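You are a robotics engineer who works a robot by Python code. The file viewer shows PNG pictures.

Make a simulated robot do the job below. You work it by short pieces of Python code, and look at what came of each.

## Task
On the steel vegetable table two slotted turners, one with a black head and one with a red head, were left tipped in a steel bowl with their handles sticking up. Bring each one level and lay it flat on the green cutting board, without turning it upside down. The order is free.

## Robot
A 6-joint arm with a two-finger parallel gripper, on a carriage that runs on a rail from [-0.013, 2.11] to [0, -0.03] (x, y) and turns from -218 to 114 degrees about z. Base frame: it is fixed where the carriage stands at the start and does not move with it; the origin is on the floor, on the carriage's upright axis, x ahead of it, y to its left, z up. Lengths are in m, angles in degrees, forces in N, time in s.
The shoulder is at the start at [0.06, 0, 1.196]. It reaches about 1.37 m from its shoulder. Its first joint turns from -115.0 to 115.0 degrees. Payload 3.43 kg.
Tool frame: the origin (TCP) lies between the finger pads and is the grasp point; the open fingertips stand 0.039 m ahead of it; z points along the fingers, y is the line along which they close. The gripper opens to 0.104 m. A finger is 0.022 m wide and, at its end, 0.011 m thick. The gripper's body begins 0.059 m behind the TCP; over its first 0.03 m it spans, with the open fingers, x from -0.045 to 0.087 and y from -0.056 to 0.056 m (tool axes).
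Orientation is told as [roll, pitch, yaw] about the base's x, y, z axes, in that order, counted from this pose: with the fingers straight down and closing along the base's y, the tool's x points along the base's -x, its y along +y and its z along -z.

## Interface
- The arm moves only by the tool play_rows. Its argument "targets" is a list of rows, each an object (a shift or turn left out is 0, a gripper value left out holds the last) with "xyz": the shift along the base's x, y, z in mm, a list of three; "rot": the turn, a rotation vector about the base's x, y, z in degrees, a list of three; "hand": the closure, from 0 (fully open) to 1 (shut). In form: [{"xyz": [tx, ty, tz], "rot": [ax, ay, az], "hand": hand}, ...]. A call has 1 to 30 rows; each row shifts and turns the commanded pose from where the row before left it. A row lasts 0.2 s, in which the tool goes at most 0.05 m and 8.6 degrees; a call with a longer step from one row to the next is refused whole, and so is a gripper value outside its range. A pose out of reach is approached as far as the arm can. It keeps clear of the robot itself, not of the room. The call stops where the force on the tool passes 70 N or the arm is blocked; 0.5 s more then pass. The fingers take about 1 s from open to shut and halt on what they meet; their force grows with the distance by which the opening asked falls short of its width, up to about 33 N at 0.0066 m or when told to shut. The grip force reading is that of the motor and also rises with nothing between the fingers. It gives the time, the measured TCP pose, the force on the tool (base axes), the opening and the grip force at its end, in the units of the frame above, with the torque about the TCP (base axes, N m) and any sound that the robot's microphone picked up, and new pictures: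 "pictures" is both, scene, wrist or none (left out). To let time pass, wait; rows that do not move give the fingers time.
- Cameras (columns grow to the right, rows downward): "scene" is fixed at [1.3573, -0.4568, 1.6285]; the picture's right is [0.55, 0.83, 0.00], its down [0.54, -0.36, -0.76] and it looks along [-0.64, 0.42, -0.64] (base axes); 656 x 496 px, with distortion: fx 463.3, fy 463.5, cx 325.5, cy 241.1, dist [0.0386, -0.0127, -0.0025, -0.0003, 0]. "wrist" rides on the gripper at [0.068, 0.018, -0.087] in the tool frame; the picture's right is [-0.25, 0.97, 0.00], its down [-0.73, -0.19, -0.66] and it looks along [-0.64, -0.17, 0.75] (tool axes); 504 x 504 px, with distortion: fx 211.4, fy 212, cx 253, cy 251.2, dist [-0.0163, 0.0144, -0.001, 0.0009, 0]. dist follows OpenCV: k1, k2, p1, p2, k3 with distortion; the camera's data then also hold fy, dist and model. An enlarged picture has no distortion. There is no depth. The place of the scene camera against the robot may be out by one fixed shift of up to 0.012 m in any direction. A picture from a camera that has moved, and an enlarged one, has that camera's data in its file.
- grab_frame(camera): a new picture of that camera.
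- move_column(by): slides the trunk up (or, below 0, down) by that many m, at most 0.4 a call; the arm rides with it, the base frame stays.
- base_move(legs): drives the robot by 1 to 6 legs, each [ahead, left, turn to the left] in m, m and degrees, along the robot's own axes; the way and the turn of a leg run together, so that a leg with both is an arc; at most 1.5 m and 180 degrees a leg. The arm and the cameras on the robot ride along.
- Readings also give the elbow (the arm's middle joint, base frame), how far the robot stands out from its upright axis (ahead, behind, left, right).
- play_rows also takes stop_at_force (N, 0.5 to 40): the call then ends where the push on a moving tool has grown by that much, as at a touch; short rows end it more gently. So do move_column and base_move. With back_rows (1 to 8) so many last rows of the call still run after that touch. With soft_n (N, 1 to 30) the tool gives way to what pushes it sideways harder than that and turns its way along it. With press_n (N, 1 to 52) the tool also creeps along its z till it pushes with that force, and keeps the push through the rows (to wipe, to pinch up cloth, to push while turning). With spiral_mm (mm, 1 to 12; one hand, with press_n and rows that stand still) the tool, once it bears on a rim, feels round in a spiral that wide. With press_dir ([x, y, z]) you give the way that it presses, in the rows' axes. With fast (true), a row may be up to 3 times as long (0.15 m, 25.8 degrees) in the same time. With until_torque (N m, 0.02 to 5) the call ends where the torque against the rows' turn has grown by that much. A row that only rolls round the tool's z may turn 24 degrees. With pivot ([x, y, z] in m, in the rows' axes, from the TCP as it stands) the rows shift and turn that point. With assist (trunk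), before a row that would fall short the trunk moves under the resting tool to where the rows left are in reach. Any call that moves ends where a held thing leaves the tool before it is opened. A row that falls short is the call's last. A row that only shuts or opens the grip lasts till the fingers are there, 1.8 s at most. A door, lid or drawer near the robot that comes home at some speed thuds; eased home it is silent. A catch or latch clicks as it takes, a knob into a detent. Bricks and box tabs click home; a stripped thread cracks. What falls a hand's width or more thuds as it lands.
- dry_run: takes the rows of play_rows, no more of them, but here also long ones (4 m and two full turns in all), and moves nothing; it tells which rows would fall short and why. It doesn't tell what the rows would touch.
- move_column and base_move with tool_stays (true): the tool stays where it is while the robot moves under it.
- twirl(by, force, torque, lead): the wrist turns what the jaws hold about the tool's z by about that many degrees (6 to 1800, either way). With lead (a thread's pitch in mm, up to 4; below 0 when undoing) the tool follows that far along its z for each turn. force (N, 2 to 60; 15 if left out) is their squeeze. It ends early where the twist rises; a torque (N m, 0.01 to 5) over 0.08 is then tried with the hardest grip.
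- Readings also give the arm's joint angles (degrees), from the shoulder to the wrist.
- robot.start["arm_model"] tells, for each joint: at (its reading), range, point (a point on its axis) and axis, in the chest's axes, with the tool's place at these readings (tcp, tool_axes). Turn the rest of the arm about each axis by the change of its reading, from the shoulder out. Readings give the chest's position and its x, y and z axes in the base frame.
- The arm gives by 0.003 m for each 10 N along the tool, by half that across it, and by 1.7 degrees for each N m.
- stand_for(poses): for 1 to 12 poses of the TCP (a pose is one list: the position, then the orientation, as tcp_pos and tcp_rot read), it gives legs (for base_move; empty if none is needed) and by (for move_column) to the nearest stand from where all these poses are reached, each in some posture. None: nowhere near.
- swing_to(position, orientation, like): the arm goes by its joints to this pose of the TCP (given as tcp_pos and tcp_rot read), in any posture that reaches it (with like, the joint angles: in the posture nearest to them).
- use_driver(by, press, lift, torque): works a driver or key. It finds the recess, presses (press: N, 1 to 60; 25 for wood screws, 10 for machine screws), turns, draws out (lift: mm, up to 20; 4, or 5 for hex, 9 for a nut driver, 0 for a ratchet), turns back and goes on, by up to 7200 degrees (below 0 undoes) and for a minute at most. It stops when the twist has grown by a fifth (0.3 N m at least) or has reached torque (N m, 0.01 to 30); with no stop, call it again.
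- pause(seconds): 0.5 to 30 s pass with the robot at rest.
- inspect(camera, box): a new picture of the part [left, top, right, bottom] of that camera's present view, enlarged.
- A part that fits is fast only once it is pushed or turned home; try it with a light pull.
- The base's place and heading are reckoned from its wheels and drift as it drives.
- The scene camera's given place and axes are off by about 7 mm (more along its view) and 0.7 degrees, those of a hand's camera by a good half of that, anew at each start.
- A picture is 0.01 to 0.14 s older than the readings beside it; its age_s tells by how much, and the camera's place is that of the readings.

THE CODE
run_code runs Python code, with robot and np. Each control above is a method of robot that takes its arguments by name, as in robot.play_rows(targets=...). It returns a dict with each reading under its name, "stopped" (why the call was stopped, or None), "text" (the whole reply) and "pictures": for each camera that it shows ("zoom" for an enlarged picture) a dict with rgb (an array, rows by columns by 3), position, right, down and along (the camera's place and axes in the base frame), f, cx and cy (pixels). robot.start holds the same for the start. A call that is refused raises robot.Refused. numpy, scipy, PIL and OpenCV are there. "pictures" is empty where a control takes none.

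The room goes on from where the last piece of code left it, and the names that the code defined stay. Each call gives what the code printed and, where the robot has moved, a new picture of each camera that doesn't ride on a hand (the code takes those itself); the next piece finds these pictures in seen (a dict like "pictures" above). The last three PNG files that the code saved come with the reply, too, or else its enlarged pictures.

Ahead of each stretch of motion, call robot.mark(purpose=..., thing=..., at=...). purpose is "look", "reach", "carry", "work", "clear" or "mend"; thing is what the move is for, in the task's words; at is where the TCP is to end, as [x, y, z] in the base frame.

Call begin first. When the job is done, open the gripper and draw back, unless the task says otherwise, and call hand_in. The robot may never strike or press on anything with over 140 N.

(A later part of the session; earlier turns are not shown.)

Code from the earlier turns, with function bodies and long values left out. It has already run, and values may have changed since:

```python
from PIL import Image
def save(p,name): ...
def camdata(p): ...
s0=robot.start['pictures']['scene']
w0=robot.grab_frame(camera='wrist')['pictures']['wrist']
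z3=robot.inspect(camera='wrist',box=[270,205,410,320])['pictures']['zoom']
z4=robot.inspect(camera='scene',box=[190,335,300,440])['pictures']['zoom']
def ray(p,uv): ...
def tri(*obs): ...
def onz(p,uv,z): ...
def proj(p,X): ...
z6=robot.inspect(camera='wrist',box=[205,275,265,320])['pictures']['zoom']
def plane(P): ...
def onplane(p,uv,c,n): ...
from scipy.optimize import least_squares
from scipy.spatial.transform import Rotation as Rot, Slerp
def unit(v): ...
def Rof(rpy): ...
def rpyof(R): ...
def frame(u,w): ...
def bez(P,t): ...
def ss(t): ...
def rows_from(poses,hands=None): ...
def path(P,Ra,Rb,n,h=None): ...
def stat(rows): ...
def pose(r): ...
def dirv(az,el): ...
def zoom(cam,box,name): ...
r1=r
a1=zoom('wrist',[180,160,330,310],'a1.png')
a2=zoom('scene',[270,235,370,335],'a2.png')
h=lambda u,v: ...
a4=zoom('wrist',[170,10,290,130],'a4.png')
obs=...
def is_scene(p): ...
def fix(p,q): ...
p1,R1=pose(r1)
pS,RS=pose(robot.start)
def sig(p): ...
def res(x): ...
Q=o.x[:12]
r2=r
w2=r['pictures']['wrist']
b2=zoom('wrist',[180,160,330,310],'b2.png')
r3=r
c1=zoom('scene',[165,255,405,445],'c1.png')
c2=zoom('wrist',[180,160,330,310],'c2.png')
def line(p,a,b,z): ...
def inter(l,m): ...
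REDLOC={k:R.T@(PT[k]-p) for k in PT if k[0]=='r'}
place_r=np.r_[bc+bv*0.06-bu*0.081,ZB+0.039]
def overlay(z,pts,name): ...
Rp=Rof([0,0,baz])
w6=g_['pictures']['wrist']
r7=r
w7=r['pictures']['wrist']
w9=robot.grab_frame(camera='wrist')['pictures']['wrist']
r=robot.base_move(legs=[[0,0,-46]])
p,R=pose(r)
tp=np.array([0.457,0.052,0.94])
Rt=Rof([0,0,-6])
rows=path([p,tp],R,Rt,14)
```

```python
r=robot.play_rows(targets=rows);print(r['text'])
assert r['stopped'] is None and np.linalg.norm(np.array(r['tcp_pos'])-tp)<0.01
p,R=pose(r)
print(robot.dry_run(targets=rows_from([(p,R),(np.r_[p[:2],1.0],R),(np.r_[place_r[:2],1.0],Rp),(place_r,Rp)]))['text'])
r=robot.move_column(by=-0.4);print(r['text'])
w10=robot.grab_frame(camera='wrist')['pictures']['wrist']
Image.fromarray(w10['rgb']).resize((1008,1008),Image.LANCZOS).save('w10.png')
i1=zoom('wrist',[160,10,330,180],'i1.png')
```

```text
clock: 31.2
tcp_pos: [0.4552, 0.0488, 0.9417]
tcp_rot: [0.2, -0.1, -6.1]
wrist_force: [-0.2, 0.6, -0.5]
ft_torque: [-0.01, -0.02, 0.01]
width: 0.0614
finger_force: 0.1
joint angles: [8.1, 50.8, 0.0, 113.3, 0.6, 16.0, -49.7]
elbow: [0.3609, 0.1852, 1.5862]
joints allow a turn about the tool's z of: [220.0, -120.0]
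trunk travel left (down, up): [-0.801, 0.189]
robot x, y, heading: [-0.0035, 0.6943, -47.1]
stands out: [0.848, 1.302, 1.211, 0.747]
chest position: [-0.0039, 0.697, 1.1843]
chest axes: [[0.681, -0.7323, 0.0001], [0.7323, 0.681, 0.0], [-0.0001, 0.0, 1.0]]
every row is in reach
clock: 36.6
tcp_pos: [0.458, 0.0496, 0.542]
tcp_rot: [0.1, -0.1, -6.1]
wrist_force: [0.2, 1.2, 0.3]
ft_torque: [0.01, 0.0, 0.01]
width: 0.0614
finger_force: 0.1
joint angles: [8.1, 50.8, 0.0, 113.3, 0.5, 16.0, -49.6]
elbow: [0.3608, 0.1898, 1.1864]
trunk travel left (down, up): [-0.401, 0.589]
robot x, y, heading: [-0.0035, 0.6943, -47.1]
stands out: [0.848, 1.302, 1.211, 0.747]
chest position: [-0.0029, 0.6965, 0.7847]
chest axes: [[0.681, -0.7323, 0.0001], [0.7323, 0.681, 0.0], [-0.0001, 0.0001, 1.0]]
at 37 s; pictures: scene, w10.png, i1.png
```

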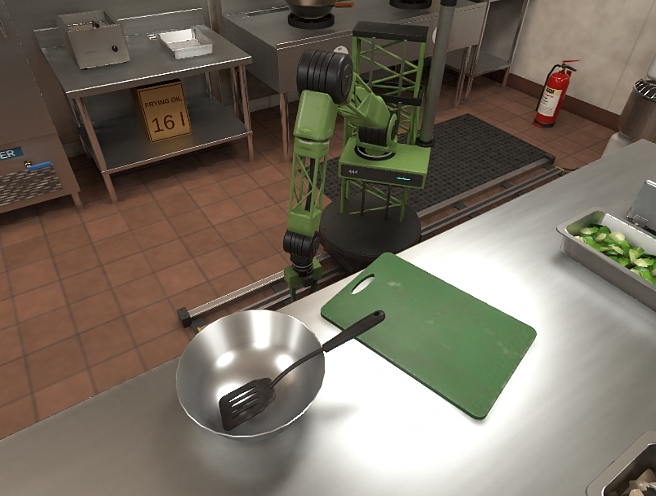

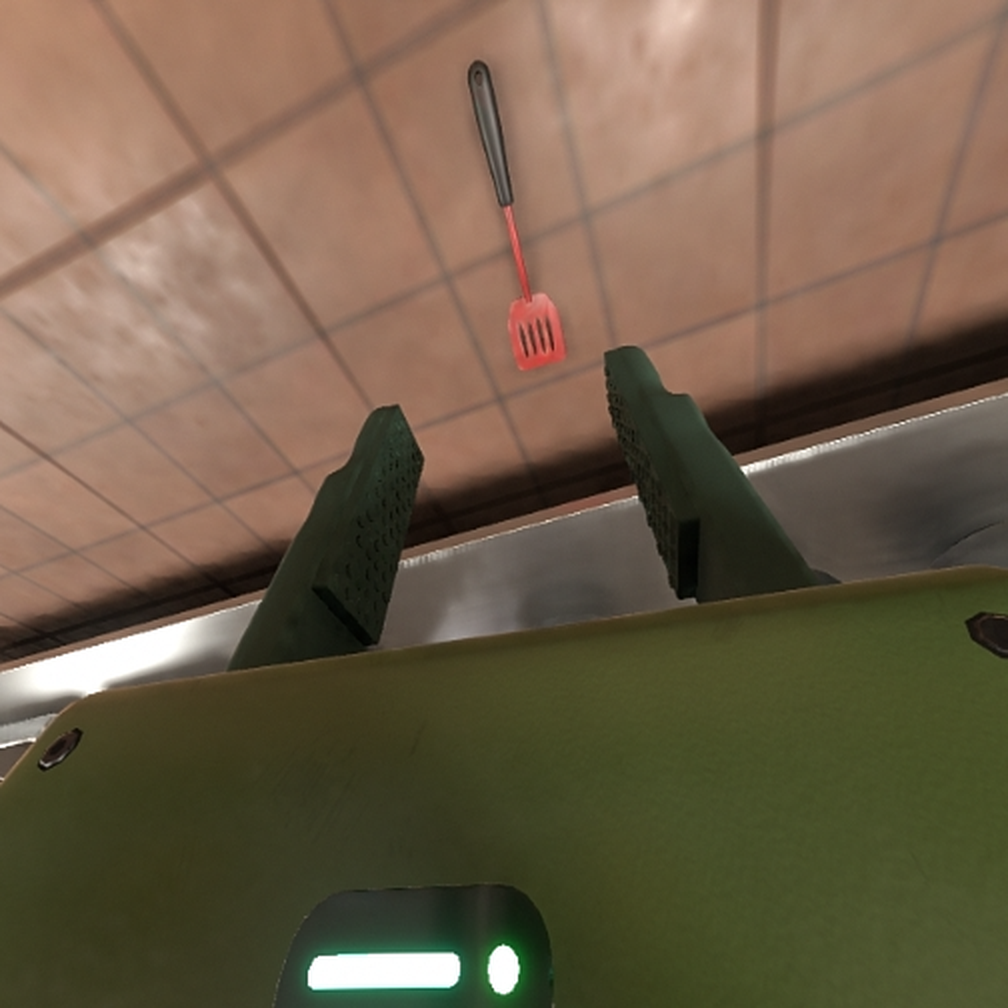

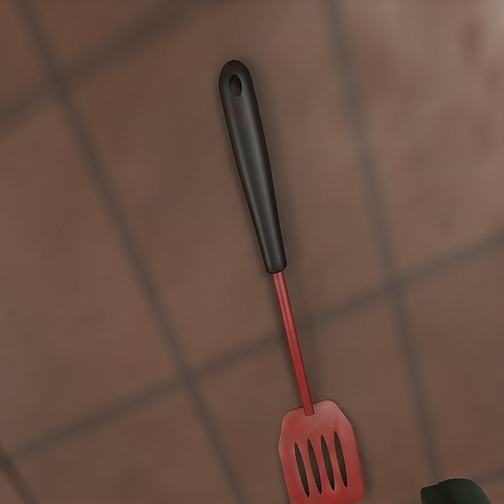

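```python
r=robot.move_column(by=-0.385);print(r['text']);r11=r
w11=robot.grab_frame(camera='wrist')['pictures']['wrist']
Image.fromarray(w11['rgb']).resize((1008,1008),Image.LANCZOS).save('w11.png')
j1=zoom('wrist',[190,140,360,310],'j1.png')
j2=zoom('wrist',[140,0,330,190],'j2.png')
```

```text
clock: 41.8
tcp_pos: [0.4568, 0.0501, 0.1568]
tcp_rot: [0.1, -0.1, -6.1]
wrist_force: [-1.2, -0.7, -0.9]
ft_torque: [0.02, 0.05, -0.02]
width: 0.0614
finger_force: 0.1
joint angles: [8.1, 50.9, 0.0, 113.3, 0.5, 15.9, -49.6]
elbow: [0.3565, 0.1899, 0.7998]
trunk travel left (down, up): [-0.016, 0.974]
robot x, y, heading: [-0.0035, 0.6943, -47.1]
stands out: [0.848, 1.302, 1.211, 0.747]
chest position: [-0.0033, 0.6964, 0.4]
chest axes: [[0.681, -0.7323, 0.0], [0.7323, 0.681, 0.0], [0.0, 0.0, 1.0]]
at 42 s; pictures: scene, w11.png, j1.png, j2.png
```

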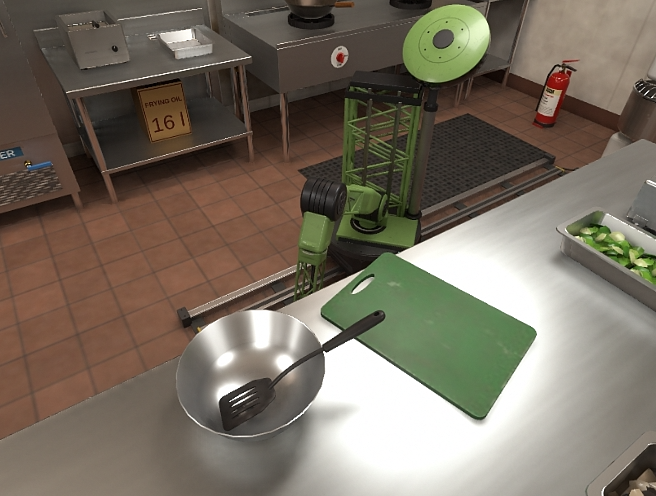

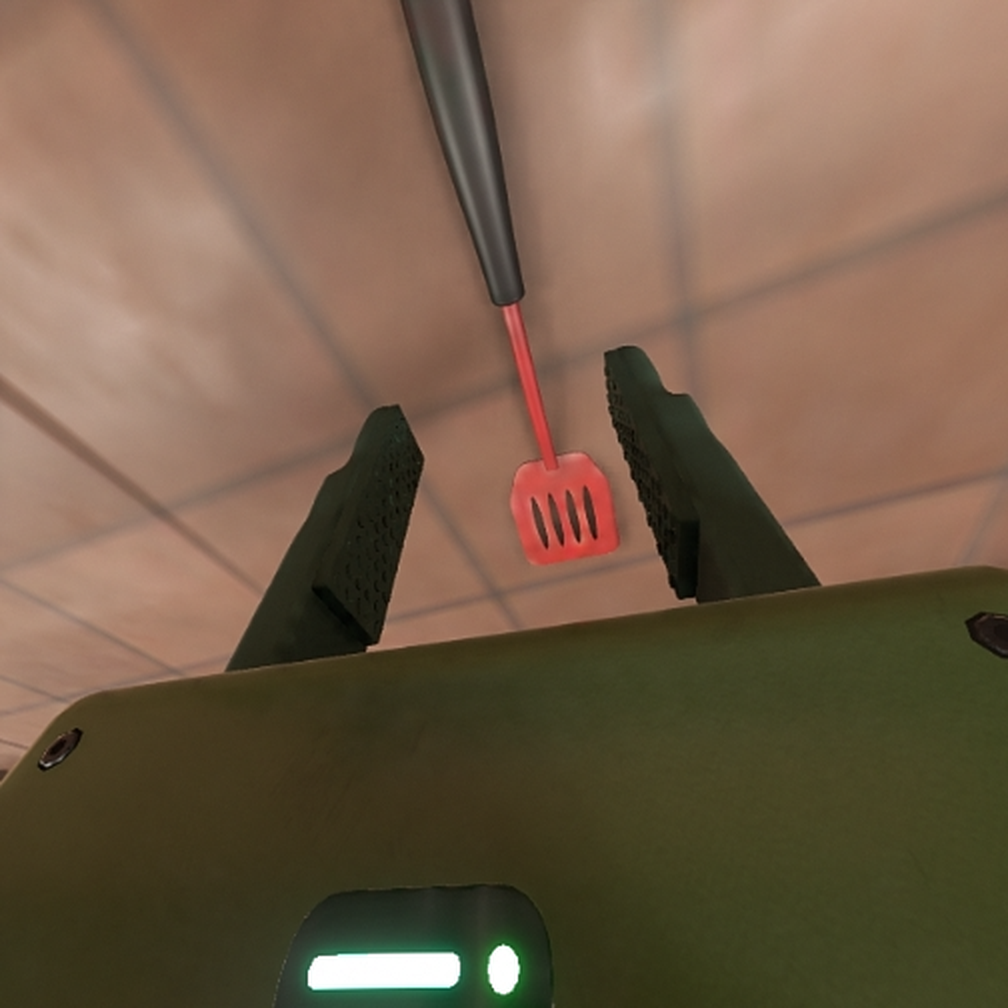

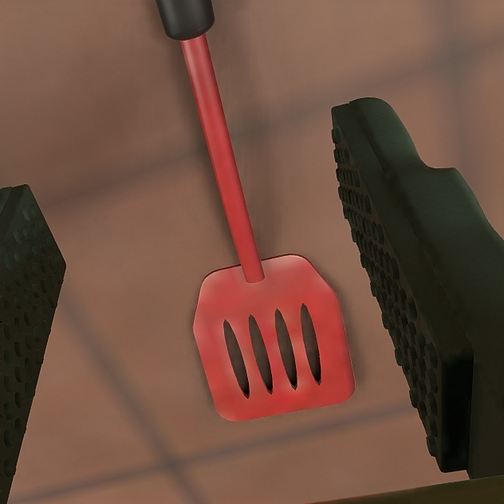

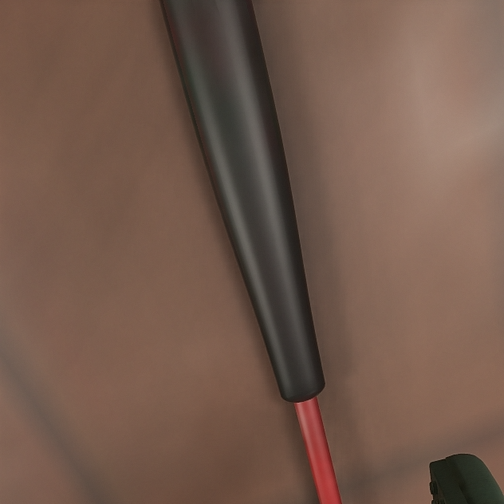

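```python
ob=[(j1,'r4',(225,319)),(j1,'r5',(251,314)),(j1,'r6',(277,308)),(j1,'r7',(303,303)),(j1,'r0',(247,400)),(j1,'r1',(271,395)),(j1,'r2',(295,390)),(j1,'r3',(319,385)),(j1,'rneck',(256,279)),(j2,'rhs',(304,393)),(i1,'rhole',(235,85)),(i1,'rhs',(277,269)),(i1,'rneck',(310,414))]
def fitpose(ob,p0,Rr,q=Q):
    def f(x):
        Rx=Rot.from_rotvec(x[3:]).as_matrix()@Rr
        return np.concatenate([(proj(fix(c,q),p0+x[:3]+Rx@REDLOC[k])[0]-uv)/sig(c) for c,k,uv in ob])
    o=least_squares(f,np.zeros(6),x_scale=.01)
    return p0+o.x[:3],Rot.from_rotvec(o.x[3:]).as_matrix()@Rr,np.sqrt(np.mean(o.fun**2))
for q in (Q,np.zeros(12)):
  for oo in (ob,ob[:10]):
    pf,Rf,e=fitpose(oo,np.array([.42,.05,.04]),Rt,q);print(pf,rpyof(Rf),e,[pf+Rf@REDLOC[k] for k in('rhole','rhs','rneck','r1')])
print(onz(fix(j2,Q),(304,393),.012),onz(fix(j1,Q),(256,279),.004),onz(fix(j2,Q),(207,2),.01))
# neck profile from the start pictures, in the turner's frame
p3,R3=pose(r3)
for uv in[(360,167),(340,182),(320,198),(300,216),(280,236),(260,259),(243,280)]:
    print(R3.T@(onplane(fix(c1,Q),uv,p3,R3[:,1])-p3))
print('side',[R3.T@(onplane(fix(z6,Q),uv,p3,R3[:,1])-p3) for uv in[(485,255),(440,260),(400,262),(360,261),(320,254),(280,240)]])
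for v,(a,b) in{2:(161,252),100:(183,271),200:(215,293),300:(252,310),380:(277,324)}.items():
    A,B=onz(fix(j2,Q),(a,v),.011),onz(fix(j2,Q),(b,v),.011);print(Rf.T@(A-pf),Rf.T@(B-pf))
A,B=onz(fix(j2,Q),(308,460),.012),onz(fix(j2,Q),(330,456),.012);print('neck dia',np.linalg.norm(A-B))
```

```text
[0.4152 0.057  0.0274] [ 0.3061 -2.4753 -5.2885] 0.4748391609166741 [array([0.3479, 0.0638, 0.0008]), array([0.4572, 0.0538, 0.0014]), array([ 0.5722,  0.0427, -0.0017]), array([0.6447, 0.0294, 0.0045])]
[0.4162 0.0565 0.0215] [ 0.3715 -3.6823 -5.2116] 0.37810422043784625 [array([ 0.3494,  0.0632, -0.0066]), array([ 0.4588,  0.0534, -0.0036]), array([ 0.5738,  0.0424, -0.0044]), array([0.6461, 0.0292, 0.0034])]
[0.4092 0.0588 0.0357] [ 0.3055 -2.319  -5.2502] 0.47601825531761477 [array([0.3418, 0.0656, 0.0093]), array([0.4511, 0.0556, 0.0097]), array([0.5661, 0.0446, 0.0062]), array([0.6386, 0.0313, 0.0122])]
[0.4103 0.0583 0.0292] [ 0.3537 -3.6442 -5.1837] 0.3781043140062842 [array([0.3435, 0.0649, 0.0011]), array([0.4529, 0.0551, 0.0041]), array([0.5679, 0.0442, 0.0033]), array([0.6402, 0.031 , 0.011 ])]
[0.4547 0.0546 0.012 ] [0.5677 0.0442 0.004 ] [0.3559 0.0643 0.01  ]
[-0.043   0.      0.0295]
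[-0.0604 -0.      0.0261]
[-0.078   0.      0.0239]
[-0.096  -0.      0.0239]
[-0.1147 -0.      0.0261]
[-0.1344 -0.      0.0316]
[-0.1518 -0.      0.0379]
side [array([-0.0455, -0.    ,  0.0264]), array([-0.0656, -0.    ,  0.0245]), array([-0.0844, -0.    ,  0.0239]), array([-0.104 , -0.    ,  0.0245]), array([-0.1252, -0.    ,  0.0279]), array([-0.1483, -0.    ,  0.0346])]
[ 0.0588 -0.0105  0.0144] [0.0524 0.0124 0.0149]
[ 0.0405 -0.0123  0.0156] [0.0338 0.0117 0.0161]
[ 0.0176 -0.0115  0.017 ] [0.0111 0.0117 0.0176]
[-0.0103 -0.009   0.0188] [-0.0156  0.01    0.0193]
[-0.0365 -0.0082  0.0205] [-0.0412  0.0085  0.0209]
neck dia 0.008956276878674245
at 42 s; pictures: none, as the robot has not moved
```

```python
p,R=pose(r)
Rg=Rof([0,0,-5.3]);pg=np.array([0.478,0.0527,0.042])
robot.mark(purpose='mend',thing='slotted turner with the red head',at=[float(x) for x in pg])
rows=path([p,pg+[0,0,0.06],pg+[0,0,0.012]],R,Rg,9,h=(0.4,0.7));stat(rows)
r=robot.play_rows(targets=rows);print(r['text'])
p,R=pose(r)
r=robot.play_rows(targets=path([p,pg],R,Rg,3),stop_at_force=4,pictures='wrist');print(r['text']);r12=r
w12=r['pictures']['wrist']
Image.fromarray(w12['rgb']).resize((1008,1008),Image.LANCZOS).save('w12.png')
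k1=zoom('wrist',[180,140,350,310],'k1.png')
```

```text
9 rows; max step 17.427224753225136 0.13482913818162245
clock: 43.8
tcp_pos: [0.4772, 0.0523, 0.0526]
tcp_rot: [0.1, -0.2, -5.4]
wrist_force: [0.1, 0.0, -0.4]
ft_torque: [-0.01, -0.03, -0.03]
width: 0.032
finger_force: 0.0
joint angles: [6.7, 59.4, 0.0, 110.5, 1.6, 10.1, -50.1]
elbow: [0.4013, 0.1525, 0.7127]
joints allow a turn about the tool's z of: [220.0, -120.0]
trunk travel left (down, up): [-0.016, 0.974]
robot x, y, heading: [-0.0035, 0.6943, -47.1]
stands out: [0.857, 1.302, 1.211, 0.747]
chest position: [-0.0033, 0.6964, 0.4]
chest axes: [[0.681, -0.7323, -0.0001], [0.7323, 0.681, 0.0], [0.0, -0.0001, 1.0]]
clock: 44.8
tcp_pos: [0.4789, 0.0525, 0.0414]
tcp_rot: [0.0, 0.2, -5.0]
wrist_force: [-0.4, 0.0, 1.0]
ft_torque: [0.0, 0.0, -0.02]
width: 0.032
finger_force: 0.1
joint angles: [6.5, 60.3, 0.0, 110.1, -0.6, 9.8, -47.9]
elbow: [0.408, 0.1509, 0.7026]
joints allow a turn about the tool's z of: [220.0, -120.0]
trunk travel left (down, up): [-0.016, 0.974]
robot x, y, heading: [-0.0035, 0.6943, -47.1]
stands out: [0.857, 1.302, 1.211, 0.747]
chest position: [-0.0033, 0.6964, 0.4]
chest axes: [[0.681, -0.7323, 0.0], [0.7323, 0.681, 0.0], [0.0, 0.0, 1.0]]
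at 45 s; pictures: scene, w12.png, k1.png
```

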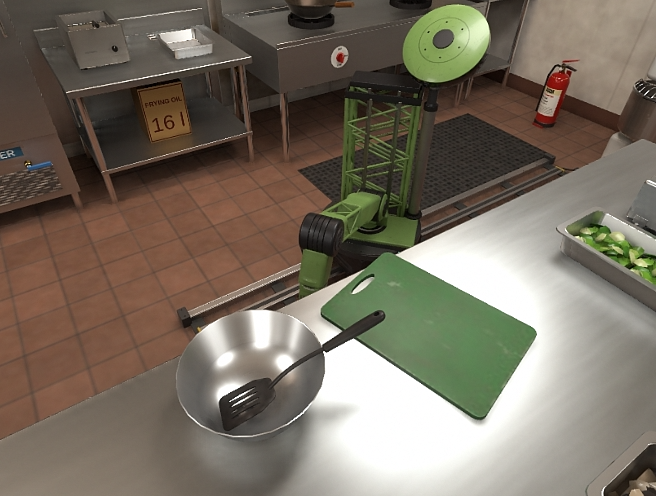

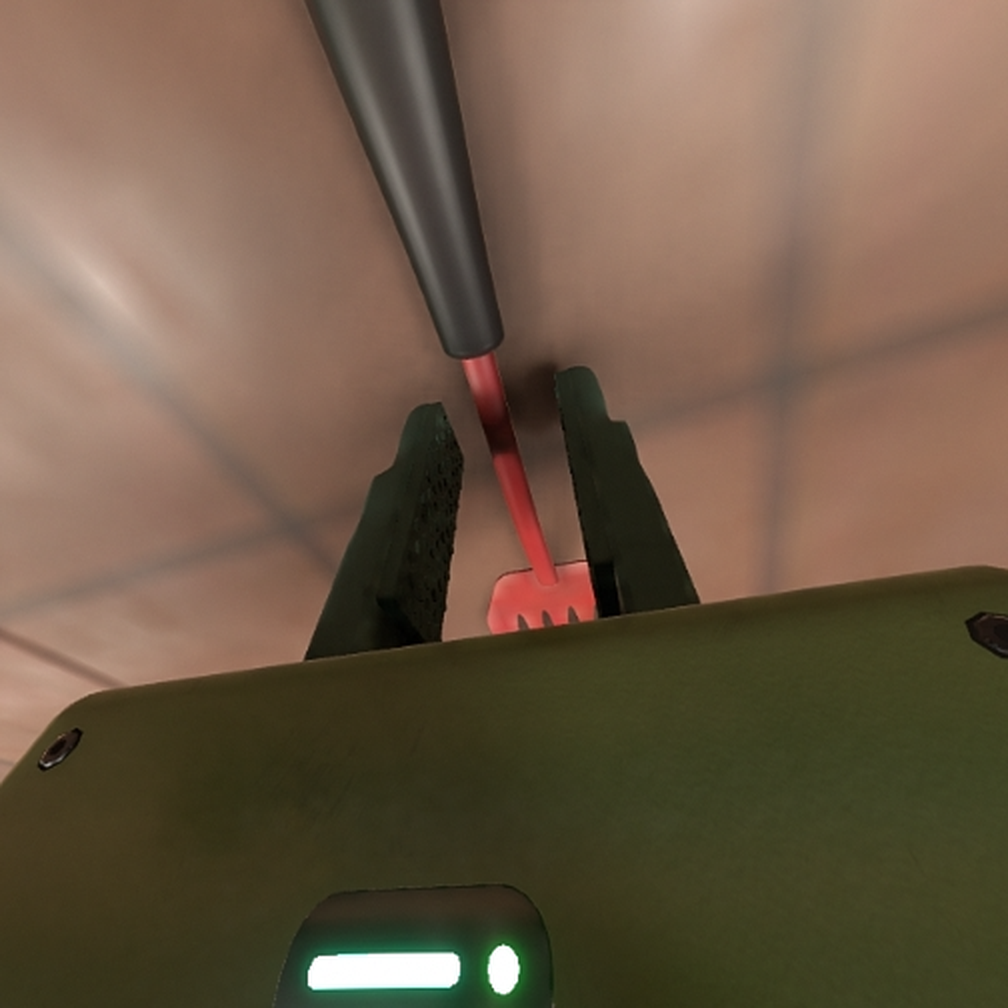

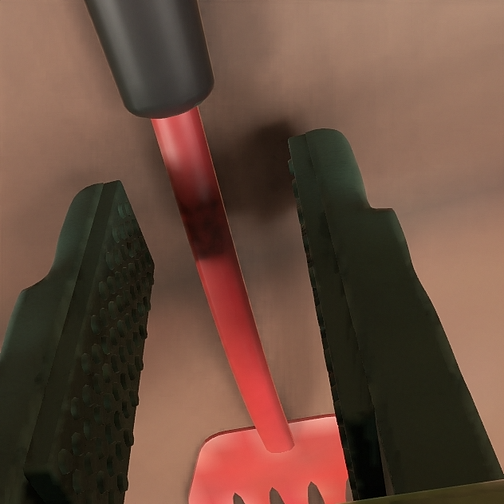

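```python
p,R=pose(r)
for q in (np.zeros(12),Q):
    print('--')
    for nm,oo in {'floor':[(w11,h(680,320)),(w12,h(778,378)),(w10,h(586,214))],'hs':[(j2,(304,393)),(k1,(171,100)),(i1,(277,269))],'neck':[(j1,(256,279)),(k1,(281,450)),(i1,(310,414))],'r5':[(j1,(251,314)),(k1,(272,487)),(i1,(309,438))]}.items():
        X,e=tri(*[(fix(c,q),uv) for c,uv in oo]);print(nm,X,e,R.T@(X-p))
    p2,R2=pose(r2)
    for nm,oo in {'hole':[(a4,(230,238)),(w2,h(412,121))],'hs':[(a1,(288,170)),(b2,(297,345))]}.items():
        X,e=tri(*[(fix(c,q),uv) for c,uv in oo]);print('first grasp',nm,X,e,R2.T@(X-p2))
    for nm,oo in {'h1':[(z3,(133,211)),(a4,(148,135)),(w6,h(258,252))],'h2':[(z3,(220,166)),(w6,h(382,142))],'stain':[(z3,(248,202)),(w6,h(455,262))],'c2':[(z3,(441,332)),(w6,h(724,553))]}.items():
        X,e=tri(*[(fix(c,q),uv) for c,uv in oo]);print(nm,X,e)
```

```text
--
floor [ 0.498   0.1414 -0.003 ] [0.0014, 0.0013, 0.0026] [-0.0114  0.0902  0.0443]
hs [0.4497 0.0553 0.0168] [0.0008, 0.0015, 0.001] [0.0293 0.0003 0.0247]
neck [0.5662 0.0443 0.0064] [0.0011, 0.002, 0.0011] [-0.0878 -0.0006  0.0347]
r5 [0.5868 0.0358 0.0048] [0.0008, 0.0023, 0.0016] [-0.1091 -0.0072  0.0362]
first grasp hole [ 0.8584 -0.0923  1.0311] [0.0007, 0.0007] [0.074  0.0024 0.0074]
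first grasp hs [ 0.8686 -0.1902  0.9864] [0.0005, 0.0005] [-0.0335  0.0017  0.0182]
h1 [ 0.8023 -0.0214  0.8913] [0.0015, 0.0037, 0.0032]
h2 [0.7737 0.056  0.8962] [0.0013, 0.0013]
stain [0.8244 0.0735 0.8946] [0.0012, 0.0012]
c2 [1.1369 0.2571 0.8516] [0.0013, 0.0013]
--
floor [ 0.5042  0.1398 -0.0111] [0.0014, 0.0011, 0.0025] [-0.0178  0.0892  0.0525]
hs [0.4559 0.0535 0.0081] [0.0008, 0.0016, 0.0011] [ 0.0229 -0.001   0.0334]
neck [ 0.5724  0.0425 -0.0016] [0.001, 0.002, 0.0012] [-0.0942 -0.0019  0.0427]
r5 [ 0.593   0.034  -0.0031] [0.0007, 0.0023, 0.0017] [-0.1155 -0.0085  0.0441]
first grasp hole [ 0.8565 -0.0954  1.0209] [0.0007, 0.0007] [0.0681 0.001  0.0163]
first grasp hs [ 0.867  -0.1937  0.9773] [0.0005, 0.0005] [-0.0396  0.0004  0.026 ]
h1 [ 0.8055 -0.0238  0.8853] [0.0007, 0.0007, 0.0009]
h2 [0.78   0.0546 0.8881] [0.0007, 0.0007]
stain [0.8308 0.072  0.8865] [0.0006, 0.0006]
c2 [1.1367 0.2531 0.849 ] [0.0008, 0.0008]
at 45 s; pictures: none, as the robot has not moved
```

```python
r=robot.play_rows(targets=[{'hand':1.0}],pictures='wrist');print(r['text']);r13=r
w13=r['pictures']['wrist']
assert 0.004<r['width']<0.013
p,R=pose(r)
tp=np.array([0.42,0.02,0.22])
robot.mark(purpose='mend',thing='slotted turner with the red head',at=[0.42,0.02,1.02])
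rows=path([p,p+[0,0,0.09],tp],R,R,12);stat(rows)
r=robot.play_rows(targets=rows,pictures='wrist');print(r['text']);r14=r
w14=r['pictures']['wrist']
Image.fromarray(np.hstack([w13['rgb'],w14['rgb']])).resize((1512,756),Image.LANCZOS).save('w14.png')
```

```text
clock: 45.6
tcp_pos: [0.4789, 0.0525, 0.0415]
tcp_rot: [0.0, 0.2, -5.0]
wrist_force: [-0.6, 0.6, 0.4]
mean force: [-0.03, -0.19, -0.23]
ft_torque: [-0.01, -0.01, 0.0]
width: 0.0
finger_force: 31.4
joint angles: [6.5, 60.3, 0.0, 110.1, -0.6, 9.8, -48.0]
elbow: [0.408, 0.1509, 0.7026]
joints allow a turn about the tool's z of: [220.0, -120.0]
trunk travel left (down, up): [-0.016, 0.974]
robot x, y, heading: [-0.0035, 0.6943, -47.1]
stands out: [0.857, 1.302, 1.211, 0.747]
chest position: [-0.0033, 0.6964, 0.4]
chest axes: [[0.681, -0.7323, 0.0], [0.7323, 0.681, 0.0], [0.0, 0.0, 1.0]]
Traceback (most recent call last):
  File "code27", line 3, in <module>
    assert 0.004<r['width']<0.013
           ^^^^^^^^^^^^^^^^^^^^^^
AssertionError
at 46 s; pictures: scene
```

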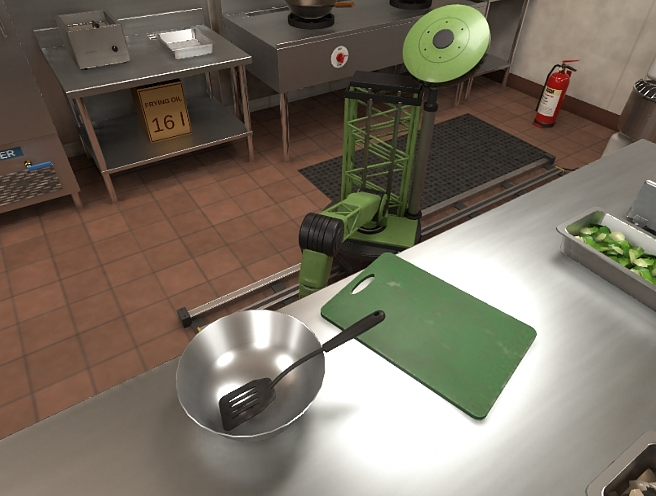

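```python
w13b=robot.grab_frame(camera='wrist')['pictures']['wrist']
Image.fromarray(np.hstack([w13['rgb'],w13b['rgb']])).resize((1512,756),Image.LANCZOS).save('w13.png')
l1=zoom('wrist',[180,140,350,310],'l1.png')
```

```text
at 46 s; pictures: w13.png, l1.png
```

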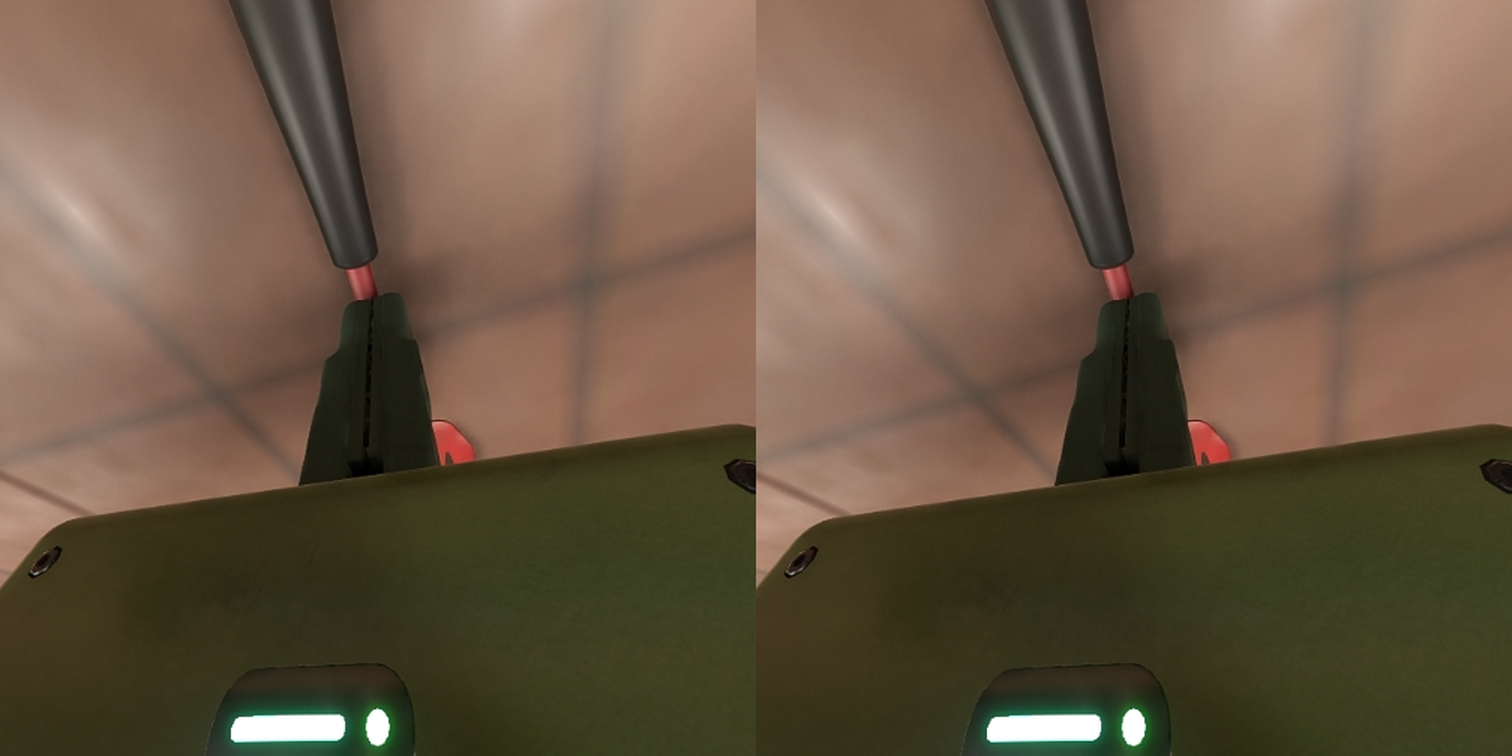

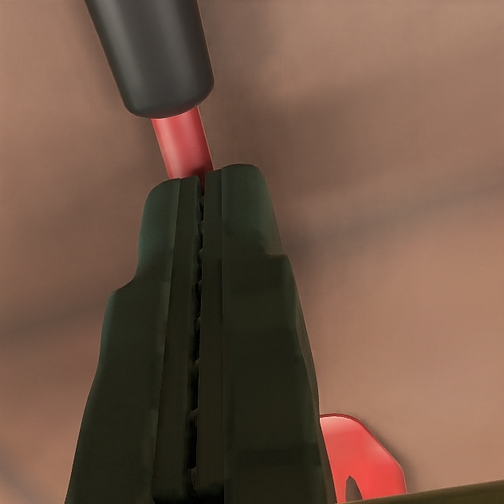

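```python
tips=[(w0,robot.start,(173,205),(337,161)),(w7,r7,h(398,405),h(605,353)),(a1,r1,(77,141),(399,59)),(b2,r2,(97,140),(372,70)),(k1,r12,(120,180),(288,138)),(c2,r3,(163,137),(296,101)),(l1,r13,(198,176),(205,172))]
for cam,rr,a,b in tips:
    p,R=pose(rr)
    A,B=[R.T@(onplane(cam,uv,p+R[:,0]*.011,R[:,0])-p) for uv in(a,b)]
    print(rr['width'],A,B,'gap',(B-A)[1].round(4))
obs['rhole'].append((w2,h(412,121)));obs['rhs'].append((b2,(297,345)))
obs['h1'].append((w6,h(258,252)));obs['h2'].append((w6,h(382,142)));obs['stain'].append((w6,h(455,262)));obs['c2'].append((w6,h(724,553)))
obs.pop('c1');names=list(obs)
def res(x):
    q=x[:12];tz,th=x[12:14];P=x[14:].reshape(-1,3);out=[]
    for nm,X in zip(names,P):
        for p,uv in obs[nm]: out+=list((proj(fix(p,q),X)[0]-uv)/sig(p)/(1 if np.linalg.norm(X-p['position'])>.3 else 2))
    w=r1['width']/2;hw=.011
    for cam,loc,uv in[(a1,[hw,-w-.0005,tz],(77,141)),(a1,[-hw,-w-.0005,tz],(118,234)),(a1,[hw,w+.0005,tz],(399,59)),(a2,[-hw,w+th,tz],(311,343)),(a2,[hw,w+th,tz],(362,301))]:
        out+=list((proj(fix(cam,q),p1+R1@loc)[0]-uv)/sig(cam)/2)
    for loc,uv in[([hw,-.0525,.039],(173,205)),([hw,.0525,.039],(337,161))]: out+=list((proj(fix(w0,q),pS+RS@loc)[0]-uv)/1.2)
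    out+=list(q/np.array([.007,.007,.009,.009,.009,.009,.003,.003,.004,.006,.006,.006]))
    out+=[(th-.010)/.002]
    return np.array(out)
x0=np.r_[np.zeros(12),.03,.009,np.concatenate([tri(*obs[n])[0] for n in names])]
o=least_squares(res,x0,loss='soft_l1',x_scale=.001);Qold=Q;Q=o.x[:12];print(Q,o.x[12:14],np.sqrt(np.mean(o.fun**2)))
PT=dict(zip(names,o.x[14:].reshape(-1,3)))
for n in names: print(n,PT[n],tri(*[(fix(p,Q),uv) for p,uv in obs[n]])[1])
for cam,rr,a,b in tips:
    p,R=pose(rr)
    A,B=[R.T@(onplane(fix(cam,Q),uv,p+R[:,0]*.011,R[:,0])-p) for uv in(a,b)]
    print(rr['width'],A,B,'gap',(B-A)[1].round(4))
p,R=pose(r)
for nm,oo in {'floor':[(w11,h(680,320)),(w12,h(778,378)),(w10,h(586,214))],'hs':[(j2,(304,393)),(k1,(171,100)),(i1,(277,269))],'neck':[(j1,(256,279)),(k1,(281,450)),(i1,(310,414))]}.items():
    X,e=tri(*[(fix(c,Q),uv) for c,uv in oo]);print(nm,X,e,R.T@(X-p))
RP=np.array([PT['r%d'%i] for i in range(8)]);c,n,_=plane(RP)
REDLOC={k:R3.T@(PT[k]-p3) for k in PT if k[0]=='r'}
for i,uv in enumerate([(117,235),(125,210),(200,360),(232,366),(160,298)]): REDLOC['e%d'%i]=R3.T@(onplane(fix(z4,Q),uv,c,n)-p3)
print(REDLOC)
```

```text
0.104 [ 0.011  -0.0547  0.0468] [0.011  0.0582 0.0509] gap 0.113
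0.0614 [ 0.011  -0.0365  0.0454] [0.011  0.0348 0.0453] gap 0.0713
0.0562 [ 0.011  -0.0329  0.0437] [0.011  0.0322 0.0447] gap 0.0651
0.047 [ 0.011  -0.0281  0.0391] [0.011  0.0259 0.0398] gap 0.054
0.032 [ 0.011  -0.0196  0.0379] [0.011  0.0181 0.0382] gap 0.0377
0.0227 [ 0.011  -0.0139  0.0334] [0.011  0.0114 0.0348] gap 0.0253
0.0 [ 0.011  -0.0015  0.0308] [ 0.011  -0.      0.0319] gap 0.0015
[-0.0028  0.     -0.0169  0.0016 -0.0021 -0.0156  0.0004  0.0024  0.0065
 -0.0003 -0.0022  0.0034] [0.0339 0.0095] 0.6957160281008256
rhole [ 0.8549 -0.0946  1.0181] [0.0005, 0.0006, 0.0007, 0.0008]
rhs [ 0.8666 -0.1963  0.9788] [0.0006, 0.0014, 0.0012, 0.0001]
rneck [ 0.8786 -0.3018  0.9331] [0.0012, 0.0005, 0.0009]
bhs [ 0.9526 -0.195   0.9792] [0.0002, 0.0004, 0.0004]
bhole [ 0.9673 -0.0951  1.0229] [0.0, 0.0]
bneck [ 0.94   -0.2983  0.9281] [0.0, 0.0]
h1 [ 0.8055 -0.0251  0.889 ] [0.0014, 0.0005, 0.0002, 0.0009]
h2 [0.7804 0.054  0.891 ] [0.0008, 0.0003, 0.0009]
c2 [1.09  0.232 0.89 ] [0.0004, 0.0021, 0.0022]
stain [0.831  0.0714 0.8908] [0.0002, 0.0003, 0.0001]
stain2 [0.9574 0.0651 0.8903] [0.0001, 0.0001]
r0 [ 0.8682 -0.3763  0.9141] [0.0006, 0.0006]
r1 [ 0.8809 -0.3741  0.9134] [0.0001, 0.0001]
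r2 [ 0.8942 -0.3718  0.9117] [0.0004, 0.0004]
r3 [ 0.9067 -0.3694  0.911 ] [0.0002, 0.0002]
r4 [ 0.8618 -0.3241  0.928 ] [0.0003, 0.0003, 0.0004]
r5 [ 0.8744 -0.3222  0.9268] [0.0005, 0.0004, 0.0004]
r6 [ 0.8875 -0.32    0.9257] [0.0003, 0.0003, 0.0004]
r7 [ 0.9004 -0.3183  0.9244] [0.0003, 0.0003, 0.0003]
b0 [ 0.9483 -0.3724  0.9111] [0.0002, 0.0002]
b1 [ 0.9353 -0.3688  0.9084] [0.0016, 0.0016]
b2 [ 0.9555 -0.3222  0.9264] [0.0001, 0.0001]
b3 [ 0.943  -0.3193  0.9239] [0.0002, 0.0002]
b4 [ 0.9305 -0.3165  0.9211] [0.0003, 0.0003]
0.104 [ 0.011  -0.0485  0.0364] [0.011  0.0526 0.0391] gap 0.1011
0.0614 [ 0.011  -0.0324  0.0355] [0.011  0.0317 0.0347] gap 0.0642
0.0562 [ 0.011  -0.0291  0.0339] [0.011  0.0293 0.0342] gap 0.0585
0.047 [ 0.011  -0.0248  0.0294] [0.011  0.0236 0.0295] gap 0.0484
0.032 [ 0.011  -0.0171  0.0284] [0.011  0.0168 0.0284] gap 0.0339
0.0227 [ 0.011  -0.012   0.0242] [0.011  0.0107 0.0252] gap 0.0227
0.0 [ 0.011  -0.0008  0.0219] [0.011  0.0005 0.0228] gap 0.0013
floor [ 0.5044  0.1395 -0.0065] [0.0014, 0.0012, 0.0026] [-0.018   0.0889  0.048 ]
hs [0.4558 0.0535 0.0129] [0.0007, 0.0015, 0.0011] [ 0.023  -0.001   0.0287]
neck [0.5722 0.042  0.0029] [0.001, 0.0019, 0.0012] [-0.094  -0.0023  0.0383]
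{'rhole': array([ 0.068 , -0.0003,  0.0191]), 'rhs': array([-0.0416, -0.0005,  0.0235]), 'rneck': array([-0.1569, -0.0003,  0.0328]), 'r0': array([-0.2318, -0.0201,  0.0294]), 'r1': array([-0.2314, -0.0072,  0.0291]), 'r2': array([-0.2313,  0.0065,  0.0295]), 'r3': array([-0.2307,  0.0191,  0.0293]), 'r4': array([-0.1775, -0.0198,  0.0331]), 'r5': array([-0.1776, -0.007 ,  0.0331]), 'r6': array([-0.1773,  0.0064,  0.033 ]), 'r7': array([-0.1776,  0.0194,  0.0331]), 'e0': array([-0.2464, -0.0326,  0.0283]), 'e1': array([-0.2391, -0.0386,  0.0288]), 'e2': array([-0.2487,  0.0278,  0.0281]), 'e3': array([-0.2414,  0.0377,  0.0286]), 'e4': array([-0.2473, -0.0013,  0.0282])}
at 46 s; pictures: none, as the robot has not moved
```

```python
p,R=pose(r)
pg=np.array([0.480,0.0513,0.0258])
robot.mark(purpose='mend',thing='slotted turner with the red head',at=[float(x) for x in pg])
r=robot.play_rows(targets=[{'hand':0.78}]+path([p,pg],R,R,4),stop_at_force=4,pictures='wrist');print(r['text'])
m1=zoom('wrist',[180,140,350,310],'m1.png')
r=robot.play_rows(targets=[{'hand':1.0}],pictures='wrist');print(r['text']);r13=r
w13=r['pictures']['wrist']
m2=zoom('wrist',[180,140,350,310],'m2.png')
Image.fromarray(w13['rgb']).resize((1008,1008),Image.LANCZOS).save('w13.png')
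```

```text
clock: 47.5
tcp_pos: [0.4789, 0.0524, 0.0269]
tcp_rot: [0.0, 0.2, -5.0]
wrist_force: [-0.3, 0.4, 0.7]
ft_torque: [0.01, -0.02, 0.0]
width: 0.0227
finger_force: 0.0
joint angles: [6.5, 61.6, 0.0, 109.4, -0.7, 9.1, -47.9]
elbow: [0.4111, 0.1457, 0.689]
joints allow a turn about the tool's z of: [220.0, -120.0]
trunk travel left (down, up): [-0.016, 0.974]
robot x, y, heading: [-0.0035, 0.6943, -47.1]
stands out: [0.858, 1.302, 1.211, 0.747]
chest position: [-0.0033, 0.6964, 0.4001]
chest axes: [[0.681, -0.7323, 0.0], [0.7323, 0.681, 0.0], [0.0, 0.0, 1.0]]
clock: 48.4
tcp_pos: [0.4789, 0.0524, 0.0267]
tcp_rot: [0.0, 0.2, -5.0]
wrist_force: [0.0, 0.2, -0.1]
mean force: [0.12, 0.18, 0.11]
ft_torque: [-0.01, 0.02, -0.04]
width: 0.0088
finger_force: 32.3
joint angles: [6.5, 61.6, 0.0, 109.4, -0.7, 9.1, -47.9]
elbow: [0.414, 0.1452, 0.6872]
joints allow a turn about the tool's z of: [220.0, -120.0]
trunk travel left (down, up): [-0.016, 0.974]
robot x, y, heading: [-0.0035, 0.6943, -47.1]
stands out: [0.858, 1.302, 1.211, 0.747]
chest position: [-0.0033, 0.6964, 0.4]
chest axes: [[0.681, -0.7323, 0.0], [0.7323, 0.681, 0.0], [0.0, 0.0, 1.0]]
at 48 s; pictures: scene, m1.png, m2.png, w13.png
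```

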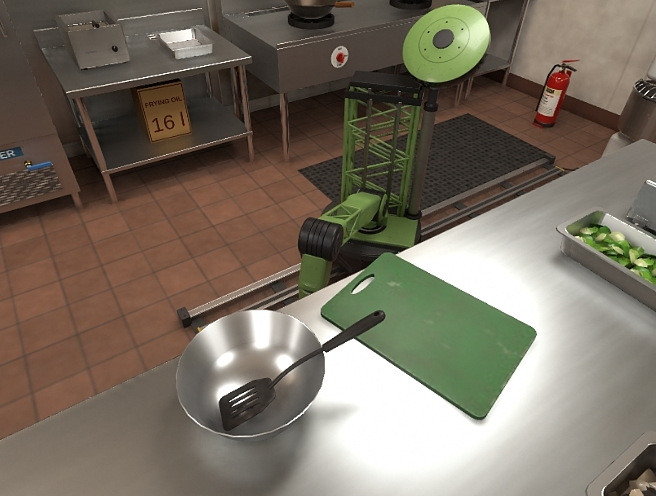

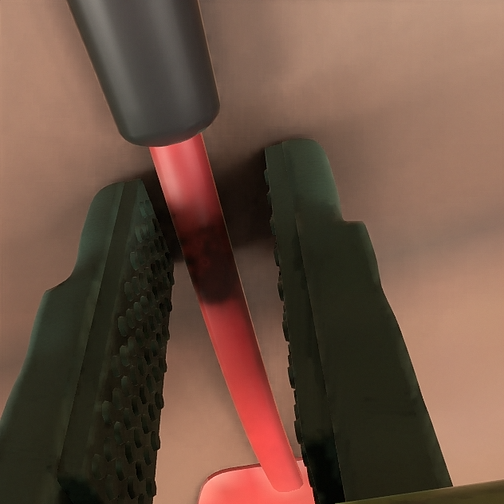

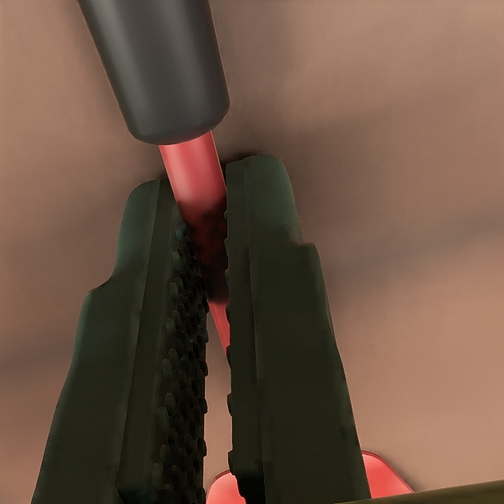

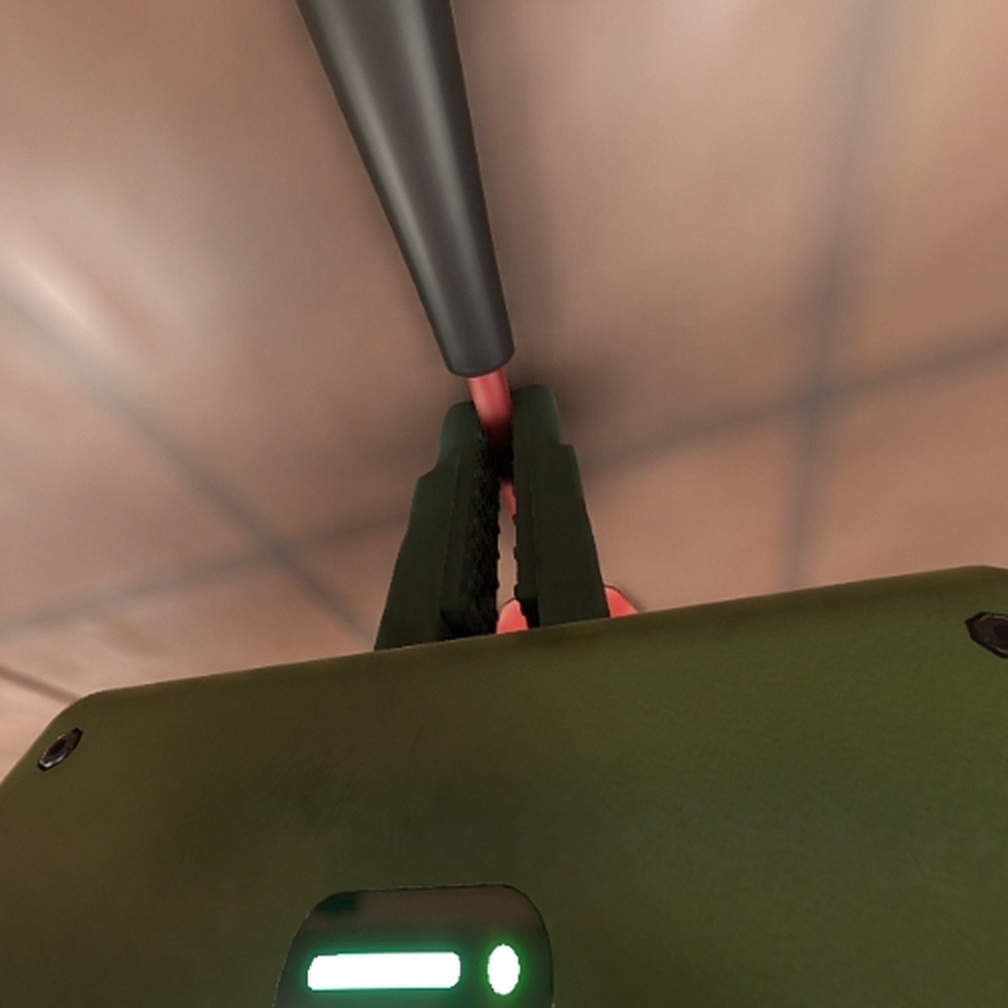

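```python
p,R=pose(r)
tp=np.array([0.43,0.05,0.25])
robot.mark(purpose='mend',thing='slotted turner with the red head',at=[0.43,0.05,1.04])
rows=path([p,p+[0,0,0.10],tp],R,R,13);stat(rows)
r=robot.play_rows(targets=rows,pictures='wrist');print(r['text']);r14=r
w14=r['pictures']['wrist']
Image.fromarray(np.hstack([w13['rgb'],w14['rgb']])).resize((1512,756),Image.LANCZOS).save('w14.png')
n1=zoom('wrist',[180,140,350,310],'n1.png')
```

```text
13 rows; max step 26.574272638119883 0.0
clock: 51.2
tcp_pos: [0.4305, 0.0506, 0.2502]
tcp_rot: [0.0, 0.1, -5.0]
wrist_force: [-1.0, 0.3, -0.2]
ft_torque: [-0.01, 0.0, 0.01]
width: 0.0088
finger_force: 32.6
joint angles: [9.7, 43.0, 0.0, 115.0, -0.3, 22.1, -51.5]
elbow: [0.3144, 0.231, 0.8725]
joints allow a turn about the tool's z of: [220.0, -120.0]
trunk travel left (down, up): [-0.016, 0.974]
robot x, y, heading: [-0.0035, 0.6943, -47.1]
stands out: [0.833, 1.302, 1.211, 0.747]
chest position: [-0.0033, 0.6964, 0.4001]
chest axes: [[0.681, -0.7323, 0.0001], [0.7323, 0.681, 0.0], [0.0, 0.0, 1.0]]
at 51 s; pictures: scene, w14.png, n1.png
```

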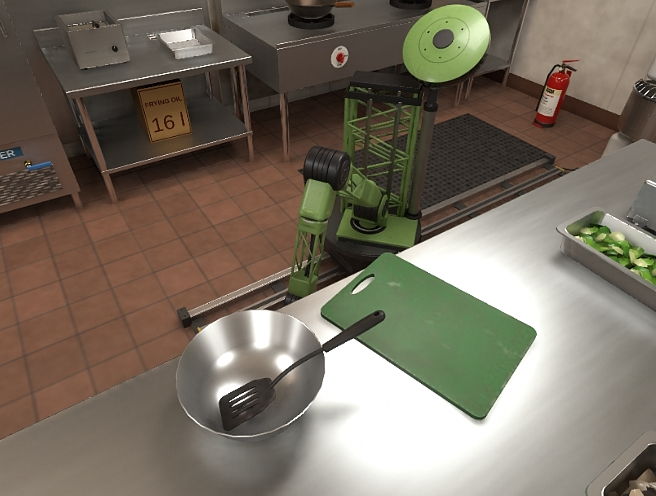

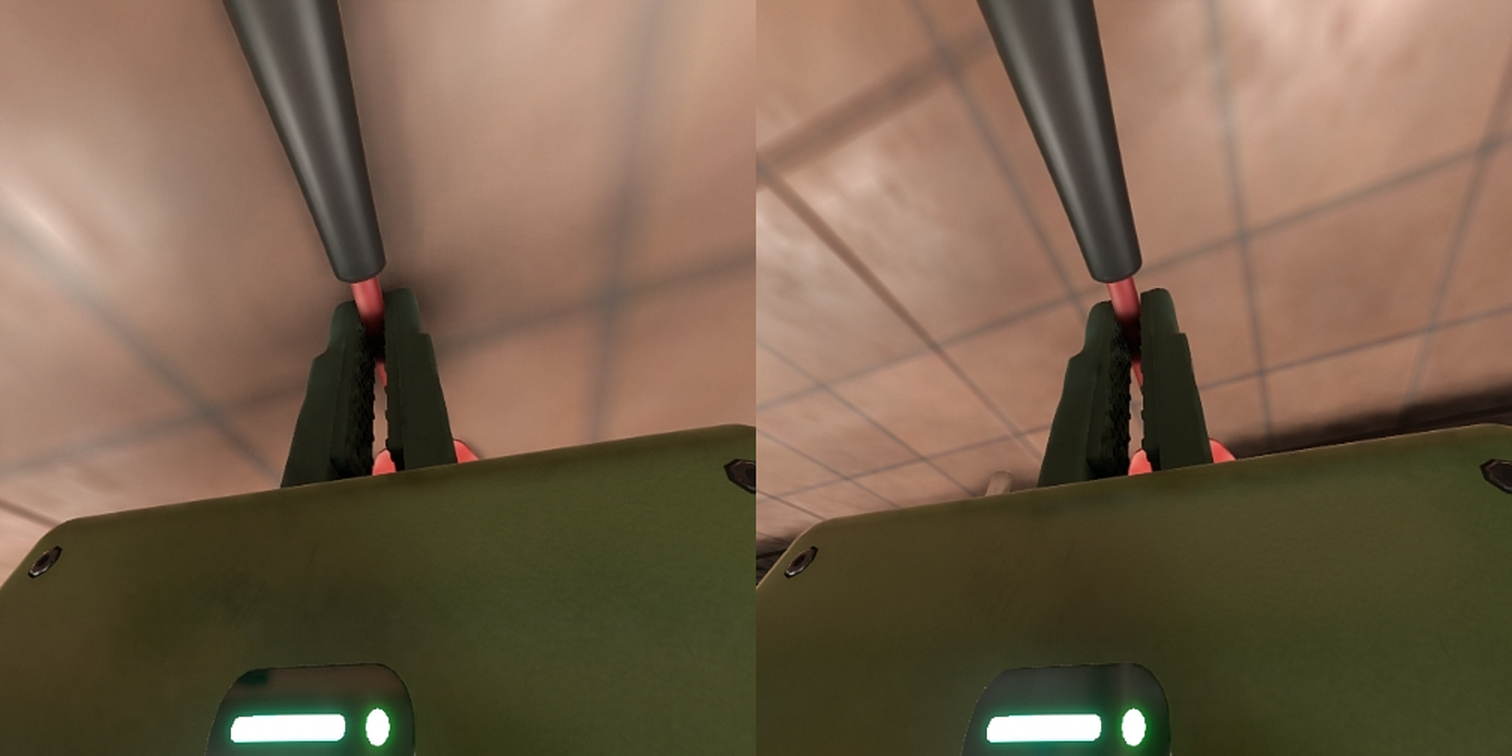

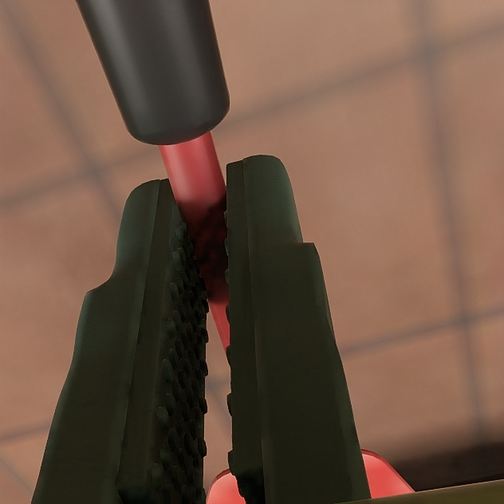

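```python
r=robot.move_column(by=0.385);print(r['tcp_pos'],r['width'],r['stopped'])
assert r['stopped'] is None and r['width']>0.006
r=robot.move_column(by=0.385);print(r['text']);r15=r
w15=robot.grab_frame(camera='wrist')['pictures']['wrist']
Image.fromarray(w15['rgb']).resize((1008,1008),Image.LANCZOS).save('w15.png')
p,R=pose(r);u,v=proj(fix(s0,Q),p-R[:,0]*.02+[0,0,-.01])[0]
o1=zoom('scene',[int(u-70),int(v-55),int(u+70),int(v+55)],'o1.png')
```

```text
[0.4299, 0.0491, 0.6343] 0.0088 None
clock: 61.4
tcp_pos: [0.4305, 0.0502, 1.0199]
tcp_rot: [0.0, 0.2, -5.0]
wrist_force: [0.1, -0.6, -0.4]
ft_torque: [0.01, -0.01, -0.03]
width: 0.0088
finger_force: 32.8
joint angles: [9.8, 43.0, 0.0, 115.0, -0.3, 22.1, -51.5]
elbow: [0.3118, 0.228, 1.6442]
trunk travel left (down, up): [-0.786, 0.204]
robot x, y, heading: [-0.0035, 0.6943, -47.1]
stands out: [0.833, 1.302, 1.211, 0.747]
chest position: [-0.0038, 0.6968, 1.1697]
chest axes: [[0.681, -0.7323, 0.0], [0.7323, 0.681, 0.0], [0.0, 0.0, 1.0]]
at 61 s; pictures: scene, w15.png, o1.png
```

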